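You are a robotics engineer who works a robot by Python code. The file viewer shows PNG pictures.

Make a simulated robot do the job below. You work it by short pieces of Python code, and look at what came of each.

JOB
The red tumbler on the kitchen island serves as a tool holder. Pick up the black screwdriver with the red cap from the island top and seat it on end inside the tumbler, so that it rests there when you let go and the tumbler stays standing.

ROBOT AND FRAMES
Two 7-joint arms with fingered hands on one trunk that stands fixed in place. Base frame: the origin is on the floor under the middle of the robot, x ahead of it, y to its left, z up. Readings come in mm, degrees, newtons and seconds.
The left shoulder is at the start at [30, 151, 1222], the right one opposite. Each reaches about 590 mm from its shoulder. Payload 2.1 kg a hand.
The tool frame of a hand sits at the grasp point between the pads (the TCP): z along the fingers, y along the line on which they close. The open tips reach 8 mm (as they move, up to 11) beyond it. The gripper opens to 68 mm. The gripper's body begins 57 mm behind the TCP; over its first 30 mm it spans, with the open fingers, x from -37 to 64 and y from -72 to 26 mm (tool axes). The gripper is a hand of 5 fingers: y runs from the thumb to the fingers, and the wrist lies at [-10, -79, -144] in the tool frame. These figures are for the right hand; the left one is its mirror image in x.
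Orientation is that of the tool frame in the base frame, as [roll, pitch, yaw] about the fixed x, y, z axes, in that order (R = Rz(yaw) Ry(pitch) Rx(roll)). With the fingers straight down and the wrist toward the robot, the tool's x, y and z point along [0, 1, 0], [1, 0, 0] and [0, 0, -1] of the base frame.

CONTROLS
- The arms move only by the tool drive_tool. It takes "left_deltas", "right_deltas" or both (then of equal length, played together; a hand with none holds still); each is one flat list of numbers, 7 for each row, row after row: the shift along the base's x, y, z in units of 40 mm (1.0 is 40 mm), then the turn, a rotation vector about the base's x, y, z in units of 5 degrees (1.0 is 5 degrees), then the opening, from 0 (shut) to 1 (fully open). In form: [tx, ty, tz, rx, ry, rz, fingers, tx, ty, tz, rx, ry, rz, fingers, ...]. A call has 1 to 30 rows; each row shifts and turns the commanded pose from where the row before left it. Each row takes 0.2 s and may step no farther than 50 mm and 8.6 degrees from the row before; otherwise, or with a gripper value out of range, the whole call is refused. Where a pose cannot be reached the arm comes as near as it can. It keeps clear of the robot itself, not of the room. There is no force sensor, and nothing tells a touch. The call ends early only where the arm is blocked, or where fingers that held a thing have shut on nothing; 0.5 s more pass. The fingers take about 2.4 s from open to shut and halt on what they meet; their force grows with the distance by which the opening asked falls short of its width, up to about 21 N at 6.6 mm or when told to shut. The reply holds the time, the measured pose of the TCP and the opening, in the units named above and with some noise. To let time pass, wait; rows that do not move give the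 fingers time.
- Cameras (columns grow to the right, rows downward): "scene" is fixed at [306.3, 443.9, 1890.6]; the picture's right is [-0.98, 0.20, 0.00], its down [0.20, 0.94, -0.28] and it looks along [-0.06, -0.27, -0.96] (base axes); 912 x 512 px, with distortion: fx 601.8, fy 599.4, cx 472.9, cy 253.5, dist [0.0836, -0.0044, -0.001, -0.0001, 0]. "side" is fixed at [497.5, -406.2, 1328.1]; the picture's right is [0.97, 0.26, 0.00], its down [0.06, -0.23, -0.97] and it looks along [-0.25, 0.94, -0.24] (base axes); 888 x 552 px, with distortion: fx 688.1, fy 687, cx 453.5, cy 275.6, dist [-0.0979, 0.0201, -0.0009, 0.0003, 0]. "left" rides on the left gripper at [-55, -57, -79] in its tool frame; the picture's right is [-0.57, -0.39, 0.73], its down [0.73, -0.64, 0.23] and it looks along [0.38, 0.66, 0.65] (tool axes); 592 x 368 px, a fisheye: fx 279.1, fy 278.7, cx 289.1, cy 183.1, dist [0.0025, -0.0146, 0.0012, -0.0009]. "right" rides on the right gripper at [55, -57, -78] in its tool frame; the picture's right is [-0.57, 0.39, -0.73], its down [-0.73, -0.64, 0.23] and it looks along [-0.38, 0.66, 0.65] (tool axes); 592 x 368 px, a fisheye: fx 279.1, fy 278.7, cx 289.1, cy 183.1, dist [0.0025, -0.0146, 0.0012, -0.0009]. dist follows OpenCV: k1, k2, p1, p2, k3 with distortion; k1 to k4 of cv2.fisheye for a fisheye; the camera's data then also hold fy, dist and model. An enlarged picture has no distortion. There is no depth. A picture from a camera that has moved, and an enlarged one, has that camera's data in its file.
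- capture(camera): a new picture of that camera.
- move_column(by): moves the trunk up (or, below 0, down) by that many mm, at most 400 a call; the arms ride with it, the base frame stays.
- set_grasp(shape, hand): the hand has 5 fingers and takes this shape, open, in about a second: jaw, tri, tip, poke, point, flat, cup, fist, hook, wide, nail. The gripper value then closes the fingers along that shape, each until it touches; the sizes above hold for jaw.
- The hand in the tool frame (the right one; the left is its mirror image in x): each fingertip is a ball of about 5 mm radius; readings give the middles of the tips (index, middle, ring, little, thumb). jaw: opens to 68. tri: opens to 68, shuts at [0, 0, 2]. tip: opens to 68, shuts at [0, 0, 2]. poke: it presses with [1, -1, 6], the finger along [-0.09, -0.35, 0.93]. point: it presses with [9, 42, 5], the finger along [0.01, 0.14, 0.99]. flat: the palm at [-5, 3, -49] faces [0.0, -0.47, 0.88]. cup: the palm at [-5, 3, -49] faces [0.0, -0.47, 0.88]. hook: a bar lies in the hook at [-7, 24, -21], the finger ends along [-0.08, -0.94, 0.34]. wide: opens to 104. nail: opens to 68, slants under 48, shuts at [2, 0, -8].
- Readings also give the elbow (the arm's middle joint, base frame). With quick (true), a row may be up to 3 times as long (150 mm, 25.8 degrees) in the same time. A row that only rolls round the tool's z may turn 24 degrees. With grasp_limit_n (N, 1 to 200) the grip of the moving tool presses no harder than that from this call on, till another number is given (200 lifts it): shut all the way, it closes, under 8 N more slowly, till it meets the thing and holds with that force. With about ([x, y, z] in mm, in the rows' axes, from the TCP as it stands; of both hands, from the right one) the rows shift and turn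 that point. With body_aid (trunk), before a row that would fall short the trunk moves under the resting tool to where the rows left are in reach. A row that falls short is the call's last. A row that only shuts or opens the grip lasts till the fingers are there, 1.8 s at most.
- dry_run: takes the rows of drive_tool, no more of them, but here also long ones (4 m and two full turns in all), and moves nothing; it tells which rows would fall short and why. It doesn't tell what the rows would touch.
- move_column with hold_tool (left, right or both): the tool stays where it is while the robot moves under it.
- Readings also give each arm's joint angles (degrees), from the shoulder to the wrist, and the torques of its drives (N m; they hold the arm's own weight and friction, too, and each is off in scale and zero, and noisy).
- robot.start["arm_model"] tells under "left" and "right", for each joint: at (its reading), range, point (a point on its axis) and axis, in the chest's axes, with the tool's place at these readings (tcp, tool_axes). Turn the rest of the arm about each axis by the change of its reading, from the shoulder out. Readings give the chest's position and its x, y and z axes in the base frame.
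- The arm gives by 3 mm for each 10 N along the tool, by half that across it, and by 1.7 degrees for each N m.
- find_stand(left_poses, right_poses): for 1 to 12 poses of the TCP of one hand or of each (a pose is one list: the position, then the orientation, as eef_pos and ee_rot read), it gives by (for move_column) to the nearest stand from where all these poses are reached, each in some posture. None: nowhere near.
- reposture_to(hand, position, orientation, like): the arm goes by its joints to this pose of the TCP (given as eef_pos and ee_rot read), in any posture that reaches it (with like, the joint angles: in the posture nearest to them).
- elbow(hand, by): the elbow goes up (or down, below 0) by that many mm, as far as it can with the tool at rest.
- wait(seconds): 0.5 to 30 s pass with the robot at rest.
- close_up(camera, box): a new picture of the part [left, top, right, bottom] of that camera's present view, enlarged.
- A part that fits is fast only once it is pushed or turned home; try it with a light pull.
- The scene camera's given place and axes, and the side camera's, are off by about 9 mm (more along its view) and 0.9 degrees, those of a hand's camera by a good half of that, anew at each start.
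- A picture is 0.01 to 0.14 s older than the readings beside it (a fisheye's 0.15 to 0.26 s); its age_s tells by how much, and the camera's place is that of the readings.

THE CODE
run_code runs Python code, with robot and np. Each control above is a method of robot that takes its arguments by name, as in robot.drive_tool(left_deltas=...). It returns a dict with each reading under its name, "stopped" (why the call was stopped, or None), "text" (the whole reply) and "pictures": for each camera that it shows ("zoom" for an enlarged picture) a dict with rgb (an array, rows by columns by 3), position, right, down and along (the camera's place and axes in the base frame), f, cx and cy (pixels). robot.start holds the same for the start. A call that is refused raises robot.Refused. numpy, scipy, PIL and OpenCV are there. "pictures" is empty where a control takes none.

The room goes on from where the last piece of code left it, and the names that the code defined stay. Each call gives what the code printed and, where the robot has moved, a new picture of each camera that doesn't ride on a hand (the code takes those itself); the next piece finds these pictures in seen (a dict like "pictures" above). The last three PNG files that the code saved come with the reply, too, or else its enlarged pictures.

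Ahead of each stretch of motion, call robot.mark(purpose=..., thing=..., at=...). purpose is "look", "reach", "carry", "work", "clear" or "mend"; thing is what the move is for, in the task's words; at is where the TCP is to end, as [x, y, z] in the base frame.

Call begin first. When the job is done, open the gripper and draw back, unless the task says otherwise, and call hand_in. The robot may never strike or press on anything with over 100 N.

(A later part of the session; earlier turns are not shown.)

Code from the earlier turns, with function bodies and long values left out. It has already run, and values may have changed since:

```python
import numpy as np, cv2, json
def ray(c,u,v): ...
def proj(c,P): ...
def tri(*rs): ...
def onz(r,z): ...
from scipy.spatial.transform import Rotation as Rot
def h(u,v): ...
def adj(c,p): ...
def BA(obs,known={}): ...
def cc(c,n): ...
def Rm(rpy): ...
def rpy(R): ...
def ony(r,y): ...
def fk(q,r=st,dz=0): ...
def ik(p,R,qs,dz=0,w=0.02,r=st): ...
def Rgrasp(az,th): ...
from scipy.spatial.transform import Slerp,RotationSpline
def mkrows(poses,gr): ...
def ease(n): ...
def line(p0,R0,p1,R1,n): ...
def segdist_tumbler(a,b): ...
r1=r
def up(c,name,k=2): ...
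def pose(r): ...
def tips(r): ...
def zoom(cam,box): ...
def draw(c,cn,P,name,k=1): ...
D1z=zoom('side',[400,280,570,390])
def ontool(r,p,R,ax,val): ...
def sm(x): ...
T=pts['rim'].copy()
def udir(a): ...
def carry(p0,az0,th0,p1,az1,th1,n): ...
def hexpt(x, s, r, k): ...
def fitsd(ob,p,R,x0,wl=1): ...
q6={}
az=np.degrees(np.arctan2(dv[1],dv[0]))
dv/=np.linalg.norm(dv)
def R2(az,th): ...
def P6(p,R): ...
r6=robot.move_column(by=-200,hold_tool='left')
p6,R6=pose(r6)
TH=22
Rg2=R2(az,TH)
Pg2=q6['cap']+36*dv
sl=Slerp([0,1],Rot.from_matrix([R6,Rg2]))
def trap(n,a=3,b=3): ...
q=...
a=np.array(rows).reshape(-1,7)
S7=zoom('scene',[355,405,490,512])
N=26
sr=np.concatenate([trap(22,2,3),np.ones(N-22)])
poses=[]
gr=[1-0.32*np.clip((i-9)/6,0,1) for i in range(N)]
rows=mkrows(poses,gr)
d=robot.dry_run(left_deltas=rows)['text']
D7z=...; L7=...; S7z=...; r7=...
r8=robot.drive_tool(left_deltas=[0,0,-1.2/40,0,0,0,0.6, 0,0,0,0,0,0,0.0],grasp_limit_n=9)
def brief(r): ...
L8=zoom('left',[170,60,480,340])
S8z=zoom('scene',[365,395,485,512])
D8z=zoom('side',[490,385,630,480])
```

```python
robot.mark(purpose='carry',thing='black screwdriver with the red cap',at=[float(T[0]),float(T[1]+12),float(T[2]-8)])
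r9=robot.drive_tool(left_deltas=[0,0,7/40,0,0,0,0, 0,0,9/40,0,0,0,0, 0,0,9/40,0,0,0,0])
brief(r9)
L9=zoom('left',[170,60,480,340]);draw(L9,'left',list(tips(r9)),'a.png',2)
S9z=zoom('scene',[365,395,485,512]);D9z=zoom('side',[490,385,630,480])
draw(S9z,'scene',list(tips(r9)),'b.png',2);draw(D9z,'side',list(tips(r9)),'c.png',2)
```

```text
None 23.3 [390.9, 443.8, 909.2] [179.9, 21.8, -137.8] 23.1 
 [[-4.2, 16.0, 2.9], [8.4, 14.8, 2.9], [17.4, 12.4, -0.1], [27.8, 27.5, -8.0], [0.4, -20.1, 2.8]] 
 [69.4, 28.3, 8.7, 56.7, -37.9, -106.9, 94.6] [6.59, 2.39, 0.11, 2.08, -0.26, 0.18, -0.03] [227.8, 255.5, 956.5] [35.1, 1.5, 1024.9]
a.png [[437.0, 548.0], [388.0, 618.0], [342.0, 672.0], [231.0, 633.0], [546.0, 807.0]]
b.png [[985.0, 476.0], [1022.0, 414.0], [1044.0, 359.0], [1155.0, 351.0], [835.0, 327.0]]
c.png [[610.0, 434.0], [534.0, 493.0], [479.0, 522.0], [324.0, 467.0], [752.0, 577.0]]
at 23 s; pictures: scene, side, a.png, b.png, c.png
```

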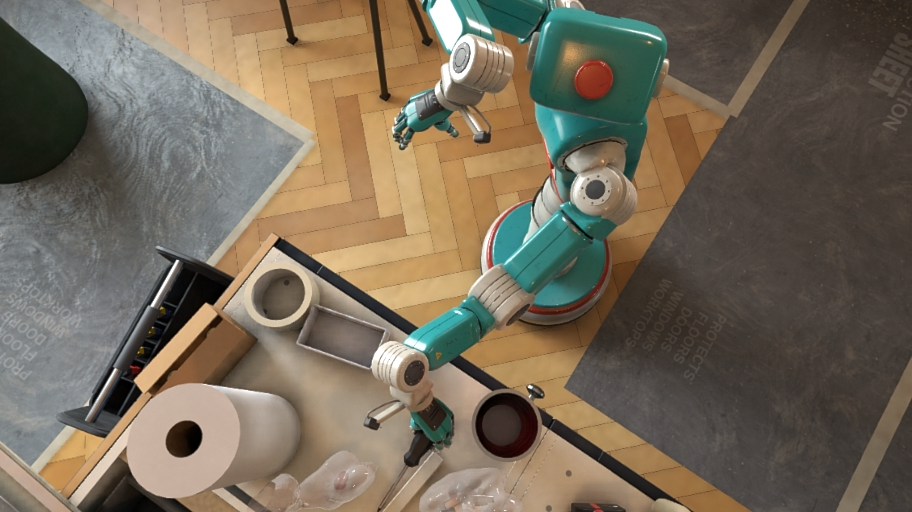

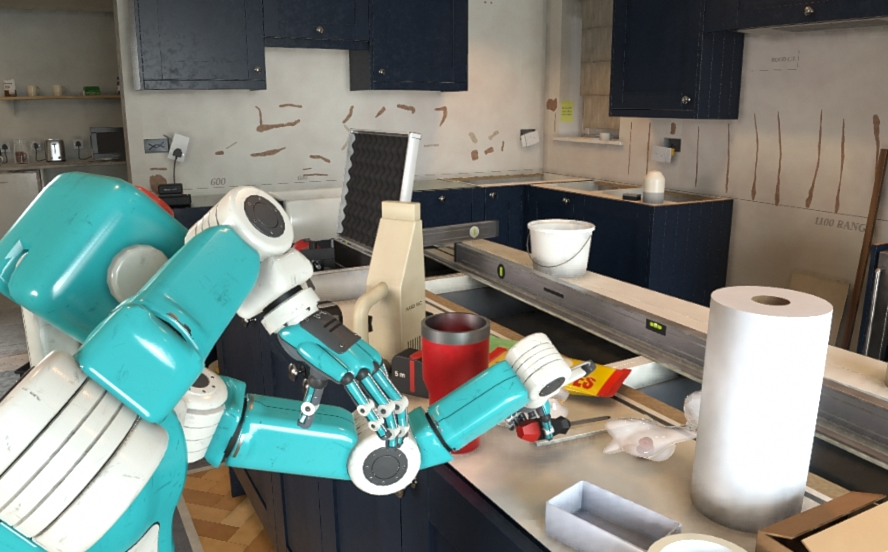

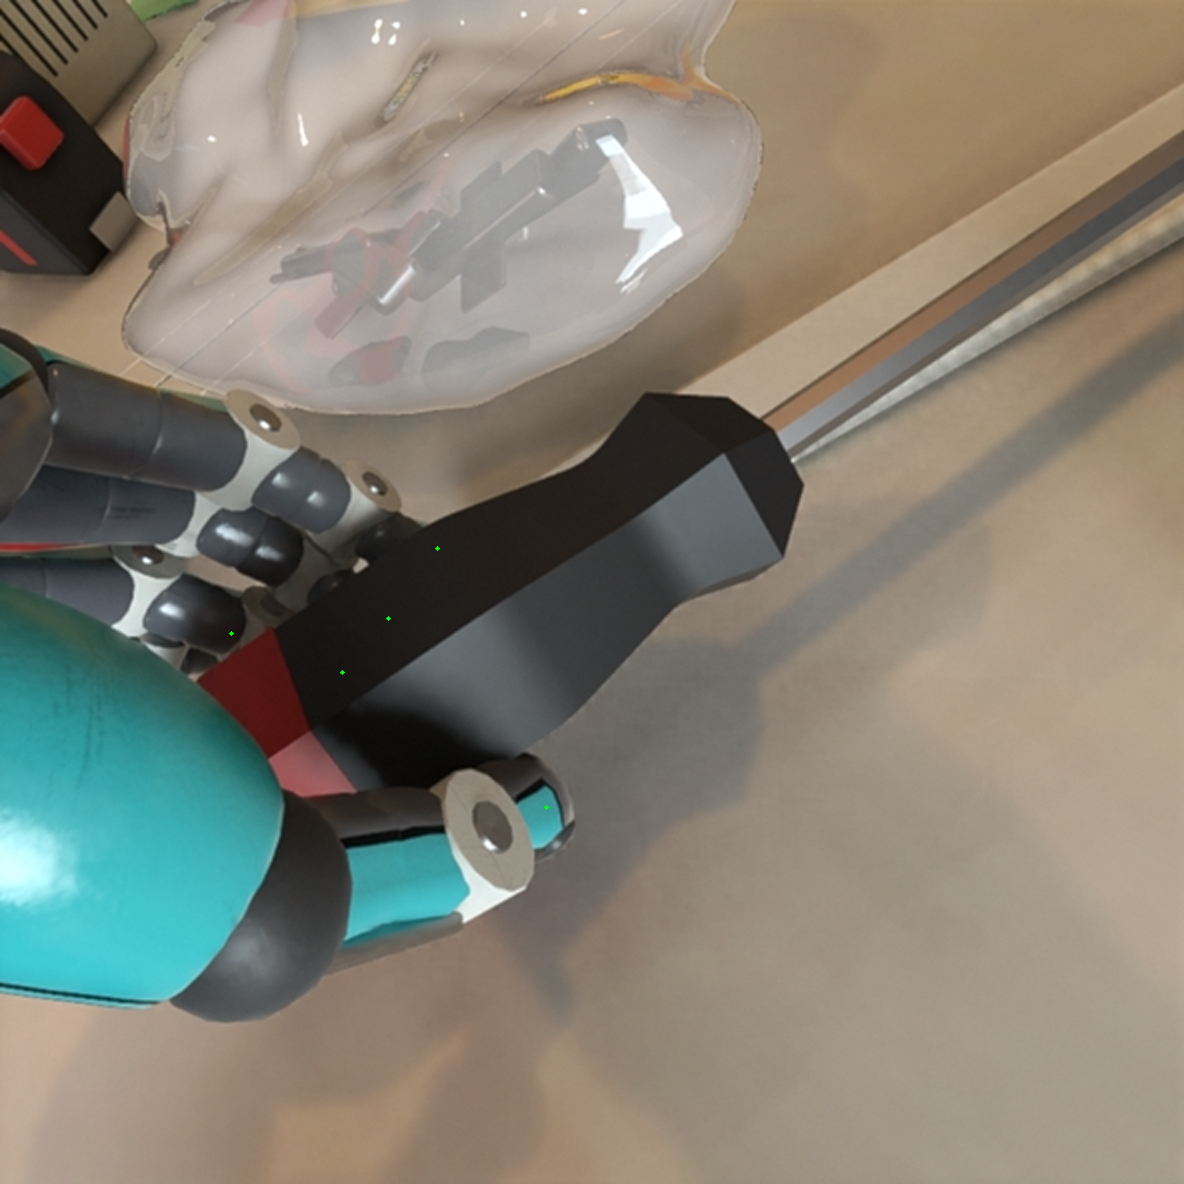

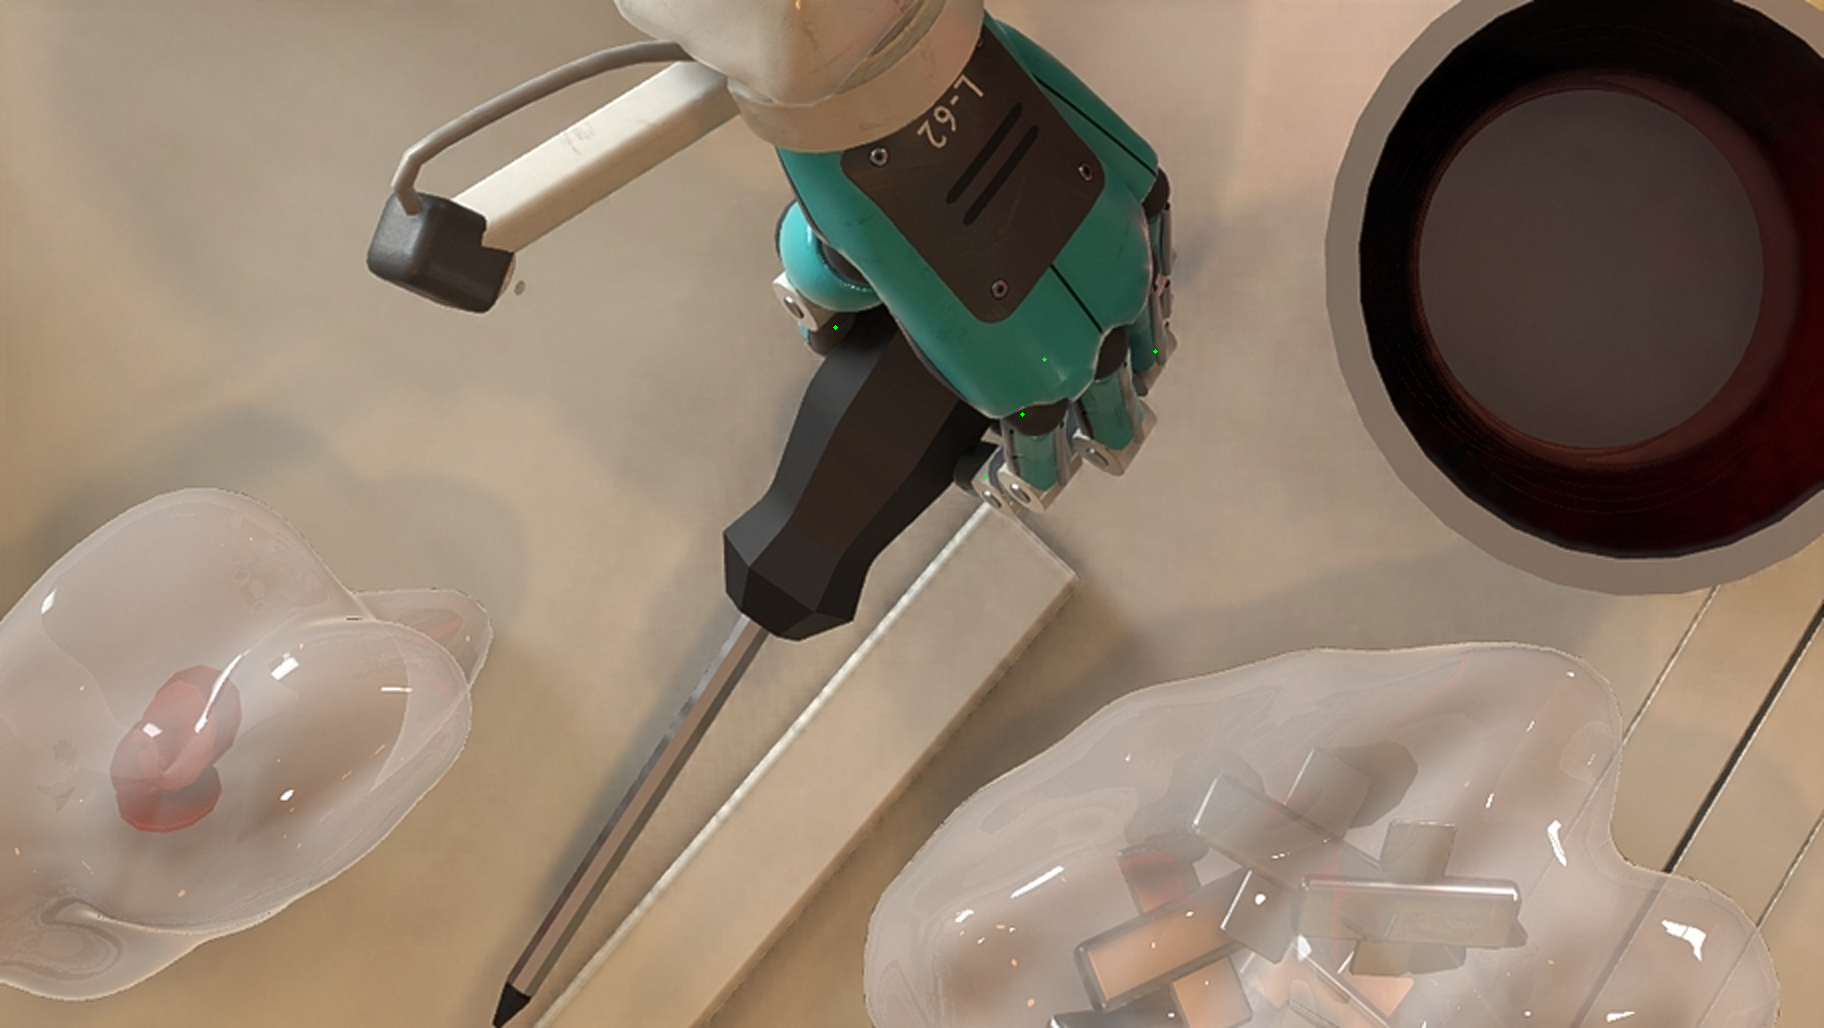

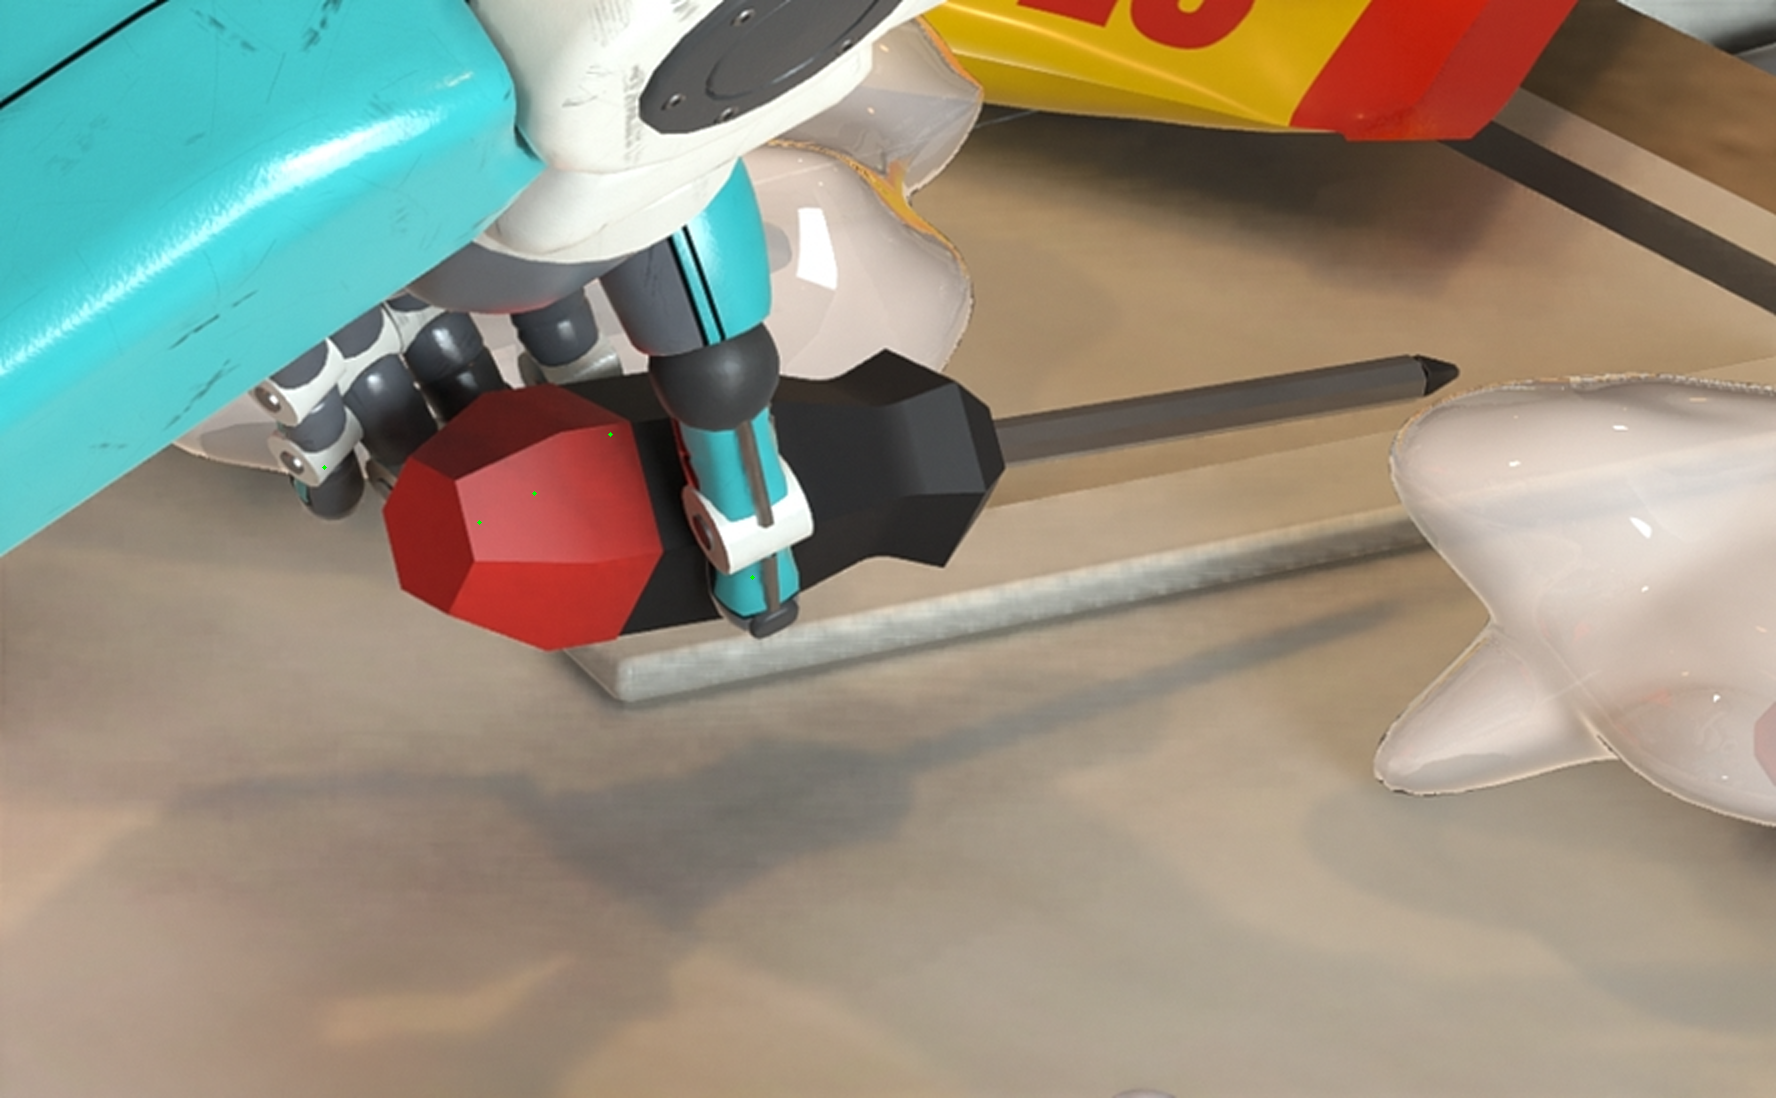

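```python
r10=robot.wait(seconds=1.0);brief(r10)
L10=zoom('left',[170,60,480,340]);D10=zoom('side',[490,385,630,480]);S10=zoom('scene',[365,395,485,512])
up(D10,'c.png');up(L10,'a.png')
```

```text
None 24.3 [391.0, 443.8, 909.0] [179.9, 21.8, -137.9] 22.8 
 [[-4.2, 16.0, 2.9], [8.4, 14.8, 2.9], [17.4, 12.4, -0.1], [27.8, 27.5, -8.0], [0.4, -20.1, 2.8]] 
 [69.4, 28.3, 8.7, 56.7, -37.9, -106.8, 94.6] [6.48, 2.03, 0.1, 2.0, -0.27, 0.18, -0.02] [228.4, 258.4, 951.9] [35.1, 1.5, 1024.9]
at 24 s; pictures: scene, side, c.png, a.png
```

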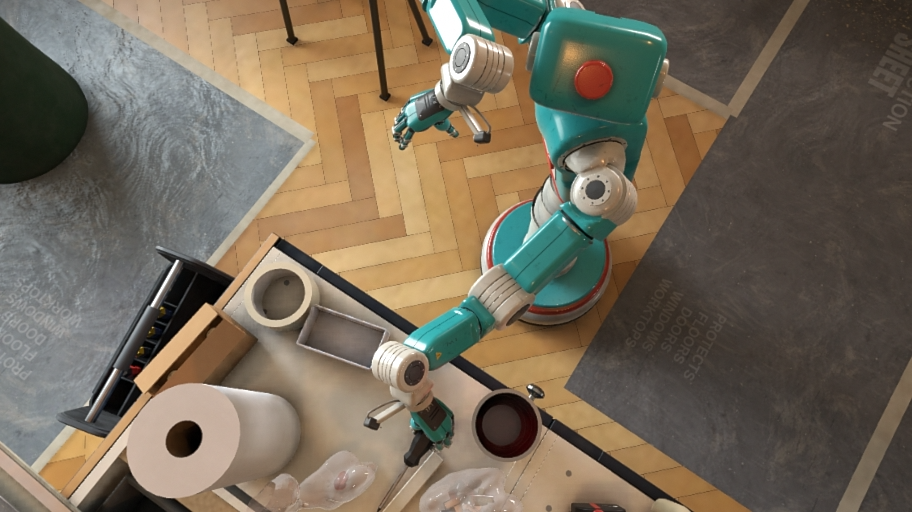

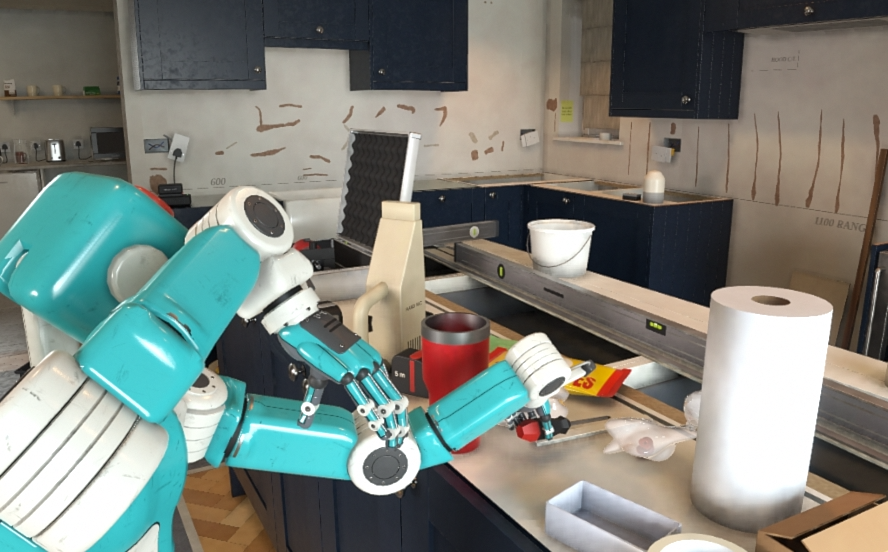

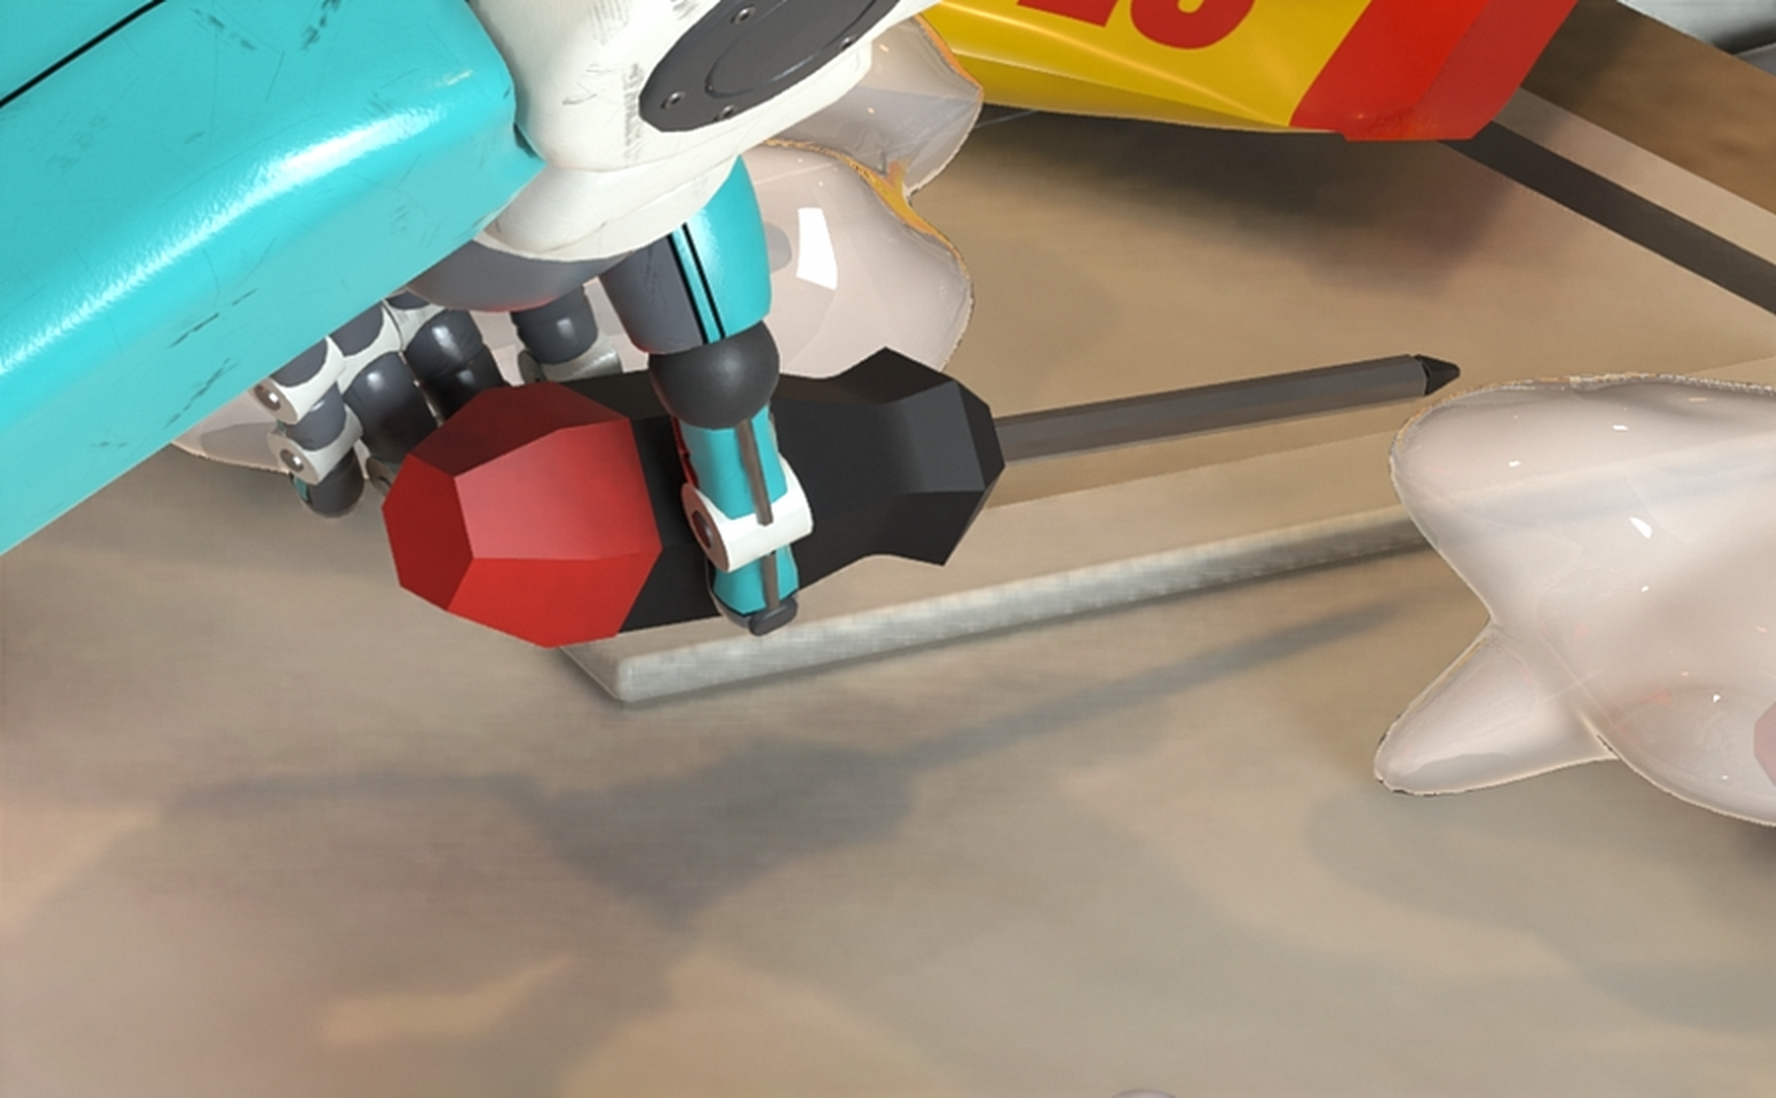

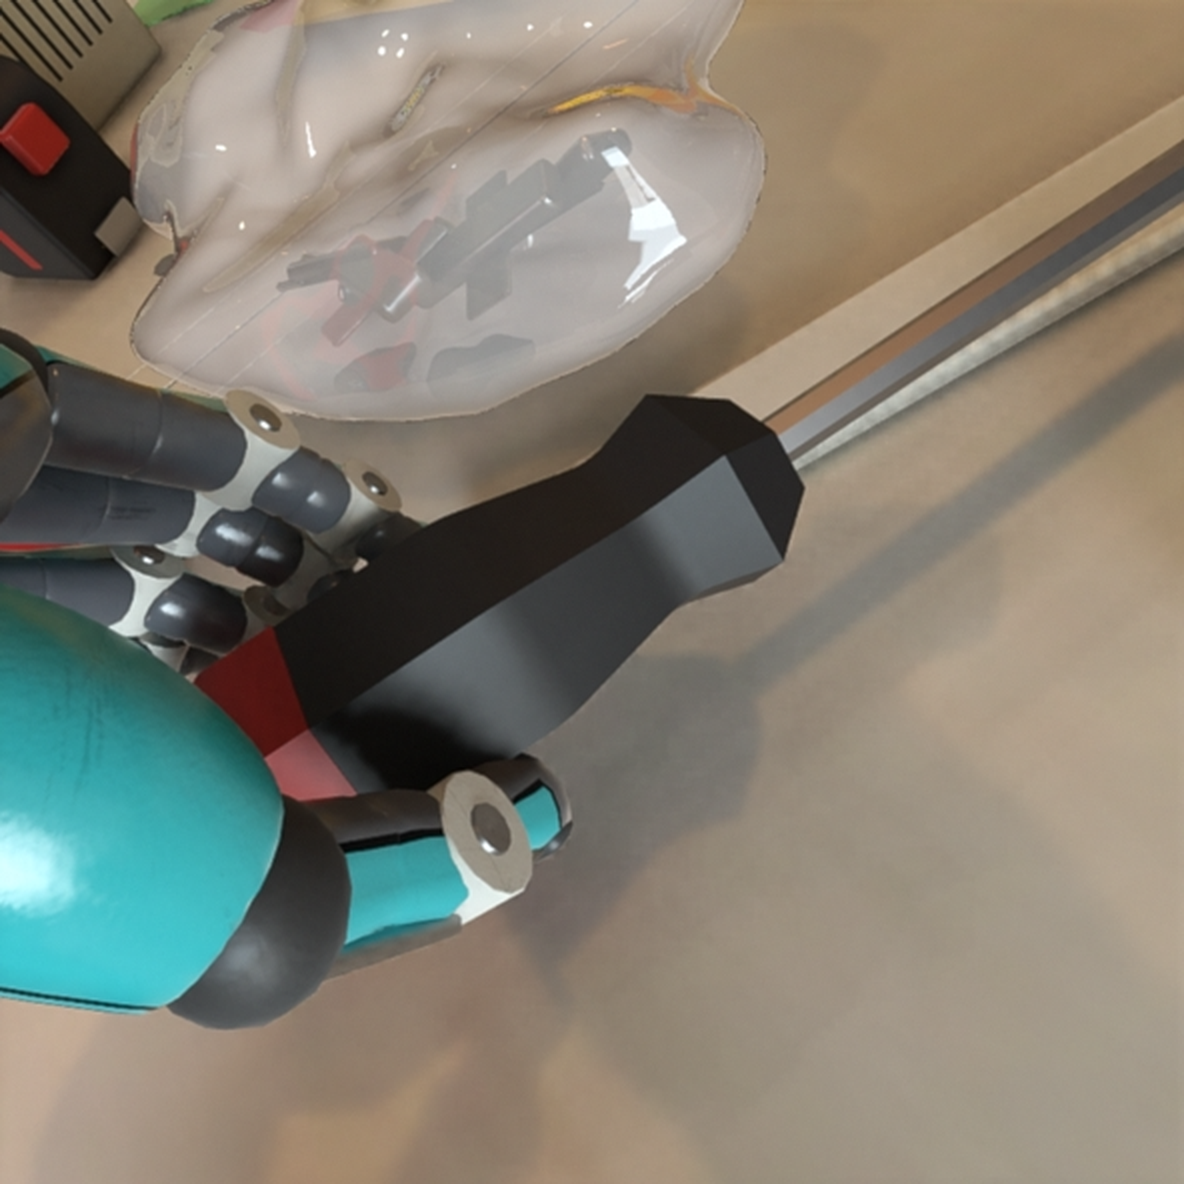

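```python
def tray(r,c,cn,uv):
    p,R=pose(r);o,d=ray(cc(c,cn),*h(*uv));return R.T@(o-p),R.T@d
p10,R10=pose(r10)
tipT,e=tri(tray(r9,S9z,'scene',(495,1029)),tray(r10,D10,'side',(1461,371)));print('tip',tipT,e)
fl,e=tri(tray(r9,S9z,'scene',(723,531)),tray(r10,D10,'side',(983,491)),tray(r10,L10,'left',(784,560)));print('flR',fl,e)
flc,e=tri(tray(r9,S9z,'scene',(788,576)),tray(r10,D10,'side',(915,456)));print('flc',flc,e,np.linalg.norm(flc-tipT))
axT=(tipT-flc)/np.linalg.norm(tipT-flc);capT=tipT-161*axT;print(axT*100,capT,proj(cc(D10,'side'),p10+R10@capT)*2)
for n,rs in {
 'ipip':[tray(r8,S8z,'scene',(1027,490)),tray(r8,L8,'left',(266,414))],
 'idip':[tray(r8,S8z,'scene',(1000,495)),tray(r8,L8,'left',(377,479))],
 'ipip47':[tray(r7,S7z,'scene',(1018,660)),tray(r7,L7,'left',(242,390))],
 'idip47':[tray(r7,S7z,'scene',(1008,684)),tray(r7,L7,'left',(344,438))],
 'tIP':[tray(r8,S8z,'scene',(808,310)),tray(r8,L8,'left',(492,824))],
 'tMP':[tray(r8,D8z,'side',(705,566)),tray(r8,L8,'left',(245,900))],
 'tMP47':[tray(r7,D7z,'side',(719,551)),tray(r7,L7,'left',(247,932))],
 'thenar':[tray(r8,S8z,'scene',(850,255)),tray(r8,L8,'left',(70,790)),tray(r8,D8z,'side',(675,455))],
 'iknuckle':[tray(r1,D1z,'side',(1226,636)),tray(r8,S8z,'scene',(1045,400))],
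 'palmedge':[tray(r1,D1z,'side',(1170,675)),tray(r8,S8z,'scene',(995,405))],
 }.items():
    print(n,*tri(*rs))
```

```text
tip [-112.2    1.8   59.2] [np.float64(0.16365780556479664), np.float64(0.16365780556478715)]
flR [-34.3 -14.3  15.7] [np.float64(1.389471721710612), np.float64(0.8346636350067184), np.float64(1.9949608353449313)]
flc [-33.9  -1.6  17.4] [np.float64(0.26084477328706285), np.float64(0.2608447732870913)] 88.85603905994853
[-88.2   3.8  47. ] [ 29.8  -4.4 -16.4] [[434.3 530.9]]
ipip [-11.5  23.2 -25.2] [np.float64(0.834700615858732), np.float64(0.8347006158586697)]
idip [-9.9 19.4 -9.1] [np.float64(0.6386647376311393), np.float64(0.6386647376311284)]
ipip47 [-10.9  29.3 -25.6] [np.float64(0.5061971173377399), np.float64(0.5061971173376868)]
idip47 [-9.4 29.8 -8.8] [np.float64(0.43338019348025086), np.float64(0.43338019348015905)]
tIP [ -7.  -26.4 -15.4] [np.float64(0.6311215355574308), np.float64(0.6311215355574534)]
tMP [  0.7 -28.5 -34.7] [np.float64(1.2371570077589054), np.float64(1.2371570077589107)]
tMP47 [  0.3 -29.7 -34.7] [np.float64(0.49825174333375954), np.float64(0.4982517433337738)]
thenar [ -4.3 -23.2 -47.1] [np.float64(1.7223841572835723), np.float64(2.5311354139881566), np.float64(2.3159246783652536)]
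iknuckle [ -6.2  17.9 -49.3] [np.float64(0.07042002231768664), np.float64(0.07042002231778255)]
palmedge [-10.7  11.6 -46.4] [np.float64(0.4126701283285301), np.float64(0.41267012832856864)]
at 24 s; pictures: none, as the robot has not moved
```

```python
from scipy.optimize import minimize
def chain(nodes,k=8):
    out=[]
    for a,b in zip(nodes[:-1],nodes[1:]):
        for s in np.linspace(0,1,k): out.append(np.array(a,float)*(1-s)+np.array(b,float)*s)
    return out
hand=[]
# opened to about 37 mm, and as now
hand+=chain([(0,-24,2,5.7),(0,-28,-14,6),(0,-29,-34.7,6)])+[(0,-29,-34.7,7.8),(-3,-28,-14.5,6.5),(-3,-26,-15,6.5)]+chain([(0,-28,-38,8),(-1,-26,-48,11),(0,-26,-62,10)])
for tipy,dy,py in ((16,20,23.5),(24,27,27.5)):
    hand+=chain([(-4,tipy,3,5),(-5,dy,-9,6),(-6,py,-25.5,6.3),(-7,18,-50,6.3)])
hand+=chain([(7,24,3,5),(7,31,-8,6),(6,38,-27,6.3),(6,20,-56,6.5)])+chain([(18,24,0,5),(19,29,-10,6),(20,33,-27,6),(20,17,-56,6)])+chain([(28,28,-8,5),(30,26,-32,6),(32,13,-55,6.5)])
hand+=chain([(-6,11,-51,8),(-6,-10,-64,8),(-5,-28,-76,9),(10,-40,-92,25),(10,-58,-116,35)],10)+chain([(-15,-50,-100,6),(-60,-65,-96,6)])+[(-60,-65,-94,17)]
hand=np.array(hand,float)
prof=[(0,9.6),(12.6,15.3),(45,15.3),(62,14),(72,13.5),(80,12),(81,3.5),(158,3)]
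sdv=np.array(chain([tuple(capT+axT*s)+(r,) for s,r in prof],6))
wall=np.array([(30.7,876),(32,950),(39,975),(41.2,T[2]),(46.2,T[2]),(44.5,975),(37,950),(35,869)])
def clear(p,R,S):
    W=S[:,:3]@R.T+p;q=np.stack([np.hypot(W[:,0]-T[0],W[:,1]-T[1]),W[:,2]],1);m=np.full(len(S),1e9)
    for a,b in zip(wall[:-1],wall[1:]):
        t=np.clip((q-a)@(b-a)/((b-a)@(b-a)),0,1);m=np.minimum(m,np.linalg.norm(q-a-t[:,None]*(b-a),axis=1))
    return m-S[:,3]
def fpose(x,azf):
    u=udir(azf);n=np.array([u[1],-u[0],0])
    R=Rot.from_rotvec(u*np.radians(x[3])).as_matrix()@R2(azf,x[2])
    return T+u*x[0]-n*x[1],R
def depth(x,azf=-80,m=3.0):
    p,R=fpose(x,azf)
    t=p+R@tipT;tr=np.hypot(*(t-T)[:2])
    for dz in np.arange(-25,50,0.5):
        pp=p-[0,0,dz]
        if clear(pp,R,hand).min()<m or clear(pp,R,sdv).min()<m: break
    return dz-0.5,t[2]-dz+0.5,tr
res=[]
for u in (-22,-19,-16,-12):
  for y in (-2,2,6):
    for th in (-56,-52,-48,-44,-41):
      for ro in (-8,-4,0,4,8):
        d_,tz,tr=depth((u,y,th,ro));res.append((tz,tr,d_,u,y,th,ro))
res=np.array(res)
for lim in (10,15,20,25):
    a=res[res[:,1]<=lim];print(lim);print(a[np.argsort(a[:,0])[:4]])
```

```text
10
[[911.3   2.3  11.  -16.   -2.  -56.    0. ]
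 [912.3   1.7  10.  -12.   -2.  -56.    0. ]
 [914.2   8.9   8.5 -16.   -2.  -56.    4. ]
 [914.6   6.4   9.  -16.   -2.  -52.    0. ]]
15
[[911.3   2.3  11.  -16.   -2.  -56.    0. ]
 [911.6  10.4  12.  -12.   -2.  -52.    0. ]
 [912.3   1.7  10.  -12.   -2.  -56.    0. ]
 [913.5  10.6  10.5 -16.   -2.  -52.    4. ]]
20
[[911.3   2.3  11.  -16.   -2.  -56.    0. ]
 [911.6  10.4  12.  -12.   -2.  -52.    0. ]
 [912.3   1.7  10.  -12.   -2.  -56.    0. ]
 [912.4  19.1  13.  -12.   -2.  -48.    0. ]]
25
[[911.3   2.3  11.  -16.   -2.  -56.    0. ]
 [911.6  10.4  12.  -12.   -2.  -52.    0. ]
 [912.3   1.7  10.  -12.   -2.  -56.    0. ]
 [912.4  19.1  13.  -12.   -2.  -48.    0. ]]
at 24 s; pictures: none, as the robot has not moved
```

```python
def plan(azf,th=-54,N=22,lift=22):
    Pf,Rf=fpose((-14,-1.5,th,0),azf);Pf=Pf-[0,0,10]
    Ph=T+[0,0,lift]+3*udir(azf)-Rf@tipT
    sl=Slerp([0,1],Rot.from_matrix([R10,Rf]))
    c1=p10+[5,-15,150];c2=np.array([p10[0]-5,p10[1]-10,Ph[2]+2])
    ps=[]
    for s in trap(N,2,3):
        s=min(s,1)
        p=(1-s)**3*p10+3*s*(1-s)**2*c1+3*s*s*(1-s)*c2+s**3*Ph
        ps.append((p,sl(s).as_matrix()))
    return ps,line(Ph,Rf,Pf,Rf,8)
for azf in (-60,-75,-90):
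    ps,dn=plan(azf)
    rows=mkrows(ps+dn[1:],[0]*40);a=np.array(rows).reshape(-1,7);print(azf,ps[-1][0],np.linalg.norm(a[:,:3],axis=1).max()*40,np.linalg.norm(a[:,3:6],axis=1).max()*5)
    print([round(clear(p,R,hand).min()) for p,R in ps+dn[1:]]);print([round(clear(p,R,sdv).min()) for p,R in ps+dn[1:]]);print([round((p+R@tipT)[2]) for p,R in ps])
    q=np.array(r10['left_joint angles']);js=[]
    for p,R in ps+dn[1:]:
        q,e=ik(p,R,q,r=r10);js.append((round(q[5]),round(e)))
    print(js,q)
    print(robot.dry_run(left_deltas=rows)['text'])
```

```text
-60 [ 263.8  460.2 1196. ] 26.623583212591868 6.179332310778759
[30, 30, 27, 25, 26, 27, 29, 33, 42, 56, 68, 73, 80, 88, 97, 106, 116, 125, 133, 137, 138, 138, 138, 128, 110, 87, 60, 35, 15, 6, 3]
[55, 55, 54, 47, 44, 42, 39, 37, 42, 49, 60, 70, 76, 79, 80, 78, 65, 48, 30, 22, 28, 38, 43, 38, 35, 34, 28, 19, 14, 11, 10]
[896, 901, 912, 929, 944, 959, 972, 985, 998, 1009, 1019, 1029, 1038, 1046, 1052, 1058, 1063, 1067, 1069, 1071, 1071, 1071, 1070]
[(-106, 0), (-106, 0), (-107, 0), (-108, 0), (-108, 0), (-108, 0), (-107, 0), (-106, 0), (-105, 0), (-103, 0), (-101, 0), (-99, 0), (-98, 0), (-98, 0), (-99, 0), (-100, 0), (-101, 0), (-103, 0), (-106, 0), (-108, 0), (-110, 0), (-112, 0), (-113, 0), (-114, 0), (-114, 0), (-114, 0), (-114, 0), (-114, 0), (-113, 0), (-111, 0), (-111, 0)] [  59.5   37.1   22.   108.7  -30.8 -110.5  -57.4]
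every row is in reach
left fingertips at the last pose, as now bent (base frame): [[278.0, 467.0, 1033.0], [274.0, 473.0, 1043.0], [271.0, 475.0, 1053.0], [283.0, 481.0, 1065.0], [247.0, 451.0, 1037.0]]
-75 [ 267.2  462.1 1196. ] 26.623583212591868 6.735882522671469
[30, 30, 27, 25, 26, 28, 30, 34, 45, 59, 66, 70, 77, 86, 95, 105, 115, 124, 133, 137, 138, 138, 138, 128, 110, 87, 60, 35, 15, 6, 3]
[55, 54, 53, 46, 43, 40, 38, 36, 40, 48, 60, 70, 77, 80, 80, 79, 67, 49, 30, 22, 28, 38, 43, 38, 35, 34, 28, 19, 14, 11, 10]
[896, 902, 913, 930, 946, 961, 975, 988, 1000, 1011, 1021, 1031, 1039, 1047, 1053, 1059, 1063, 1067, 1069, 1071, 1071, 1071, 1070]
[(-106, 0), (-106, 0), (-107, 0), (-108, 0), (-108, 0), (-108, 0), (-108, 0), (-107, 0), (-106, 0), (-105, 0), (-104, 0), (-104, 0), (-103, 0), (-103, 0), (-103, 0), (-103, 0), (-104, 0), (-106, 0), (-108, 0), (-110, 0), (-112, 0), (-114, 0), (-114, 0), (-114, 0), (-114, 0), (-114, 0), (-114, 0), (-113, 0), (-112, 0), (-110, 0), (-109, 0)] [  61.5   32.2   32.1  113.9  -22.1 -108.8  -73.7]
every row is in reach
left fingertips at the last pose, as now bent (base frame): [[283.0, 465.0, 1033.0], [281.0, 472.0, 1043.0], [278.0, 475.0, 1053.0], [291.0, 478.0, 1065.0], [249.0, 458.0, 1037.0]]
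-90 [ 271.1  463.1 1196. ] 26.623583212591868 7.3132655157795785
[30, 30, 27, 25, 26, 28, 30, 36, 47, 62, 63, 68, 75, 84, 93, 104, 114, 124, 133, 137, 139, 138, 138, 128, 110, 87, 60, 35, 15, 6, 3]
[55, 54, 53, 46, 42, 39, 37, 34, 39, 47, 59, 70, 77, 81, 81, 81, 68, 50, 31, 22, 28, 38, 43, 38, 35, 34, 28, 19, 14, 11, 10]
[896, 902, 914, 932, 948, 963, 977, 991, 1003, 1014, 1024, 1033, 1041, 1048, 1054, 1059, 1064, 1067, 1069, 1071, 1071, 1071, 1070]
[(-106, 0), (-106, 0), (-107, 0), (-108, 0), (-108, 0), (-108, 0), (-108, 0), (-107, 0), (-106, 0), (-105, 0), (-105, 0), (-104, 0), (-103, 0), (-103, 0), (-103, 0), (-104, 0), (-105, 0), (-106, 0), (-108, 0), (-110, 0), (-112, 0), (-114, 0), (-114, 0), (-114, 0), (-114, 0), (-113, 0), (-111, 0), (-112, 0), (-111, 0), (-110, 0), (-109, 0)] [  40.2   54.7   36.1  115.1   19.9 -109.2  -53.7]
every row is in reach
left fingertips at the last pose, as now bent (base frame): [[287.0, 462.0, 1033.0], [286.0, 469.0, 1043.0], [284.0, 472.0, 1053.0], [298.0, 472.0, 1065.0], [252.0, 463.0, 1037.0]]
at 24 s; pictures: scene, side
```

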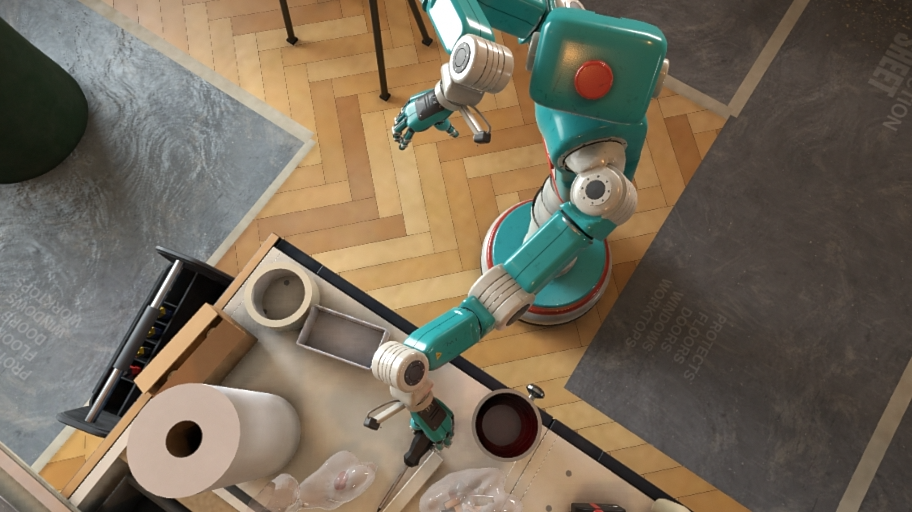

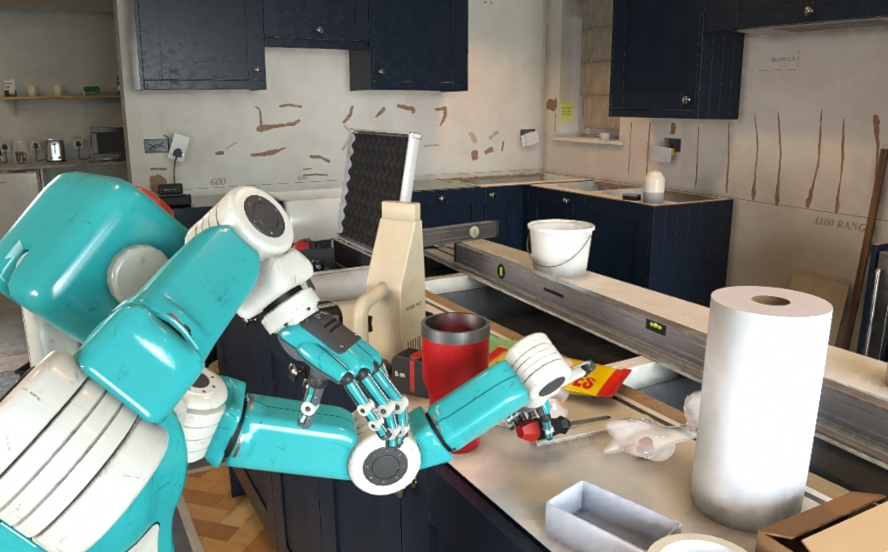

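```python
azf=-62
ps,dn=plan(azf)
rows=mkrows(ps,[0]*40)
d=robot.dry_run(left_deltas=mkrows(ps+dn[1:],[0]*40))['text'];print(d)
if d.startswith('every row'):
    robot.mark(purpose='carry',thing='black screwdriver with the red cap',at=[float(x) for x in dn[-1][0]])
    r11=robot.drive_tool(left_deltas=rows);brief(r11);print(ps[-1][0],rpy(ps[-1][1]))
    p11,R11=pose(r11)
    ring=lambda r,z:[np.array([T[0]+r*np.cos(a),T[1]+r*np.sin(a),z]) for a in np.linspace(0,2*np.pi,12,endpoint=False)]
    PP=[p11+R11@tipT,p11+R11@capT]+ring(41.2,T[2])
    L11=robot.capture(camera='left')['pictures']['left'];draw(L11,'left',PP+ring(30.7,876),'a.png',2)
    S11=zoom('scene',[440,360,580,480]);draw(S11,'scene',PP,'b.png',2)
    D11=zoom('side',[370,160,540,350]);draw(D11,'side',PP,'c.png',2)
```

```text
every row is in reach
left fingertips at the last pose, as now bent (base frame): [[279.0, 467.0, 1033.0], [275.0, 473.0, 1043.0], [272.0, 475.0, 1053.0], [284.0, 481.0, 1065.0], [248.0, 452.0, 1037.0]]
None 29.9 [264.6, 461.8, 1195.9] [179.4, -53.9, 118.8] 23.3 
 [[-4.2, 16.0, 2.9], [6.8, 13.6, 1.5], [18.9, 11.9, -0.7], [27.8, 27.5, -8.0], [0.4, -20.1, 2.8]] 
 [115.7, 45.7, -19.9, 70.2, -21.8, -113.9, -56.2] [4.47, -0.92, 0.31, 0.88, -0.07, 0.36, -0.05] [190.8, 301.0, 1094.9] [33.3, 2.1, 1023.6]
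[ 264.2  460.5 1196. ] [-180.  -54.  118.]
a.png [[1027.0, 165.0], [443.0, 583.0], [972.0, 42.0], [955.0, 97.0], [962.0, 161.0], [990.0, 222.0], [1034.0, 271.0], [1087.0, 296.0], [1141.0, 289.0], [1181.0, 241.0], [1186.0, 159.0], [1149.0, 72.0], [1083.0, 16.0], [1017.0, 9.0], [1143.0, 34.0], [1134.0, 57.0], [1137.0, 86.0], [1151.0, 115.0], [1171.0, 137.0], [1195.0, 146.0], [1215.0, 139.0], [1226.0, 117.0], [1224.0, 86.0], [1210.0, 53.0], [1186.0, 30.0], [1162.0, 24.0]]
b.png [[870.0, 558.0], [1098.0, 662.0], [620.0, 620.0], [684.0, 750.0], [802.0, 831.0], [943.0, 839.0], [1067.0, 772.0], [1140.0, 649.0], [1143.0, 505.0], [1077.0, 378.0], [961.0, 301.0], [824.0, 294.0], [702.0, 357.0], [628.0, 476.0]]
c.png [[904.0, 850.0], [851.0, 151.0], [1067.0, 952.0], [1062.0, 924.0], [1014.0, 901.0], [937.0, 888.0], [849.0, 888.0], [772.0, 901.0], [725.0, 924.0], [722.0, 952.0], [766.0, 978.0], [848.0, 993.0], [943.0, 992.0], [1024.0, 977.0]]
at 30 s; pictures: scene, side, a.png, b.png, c.png
```

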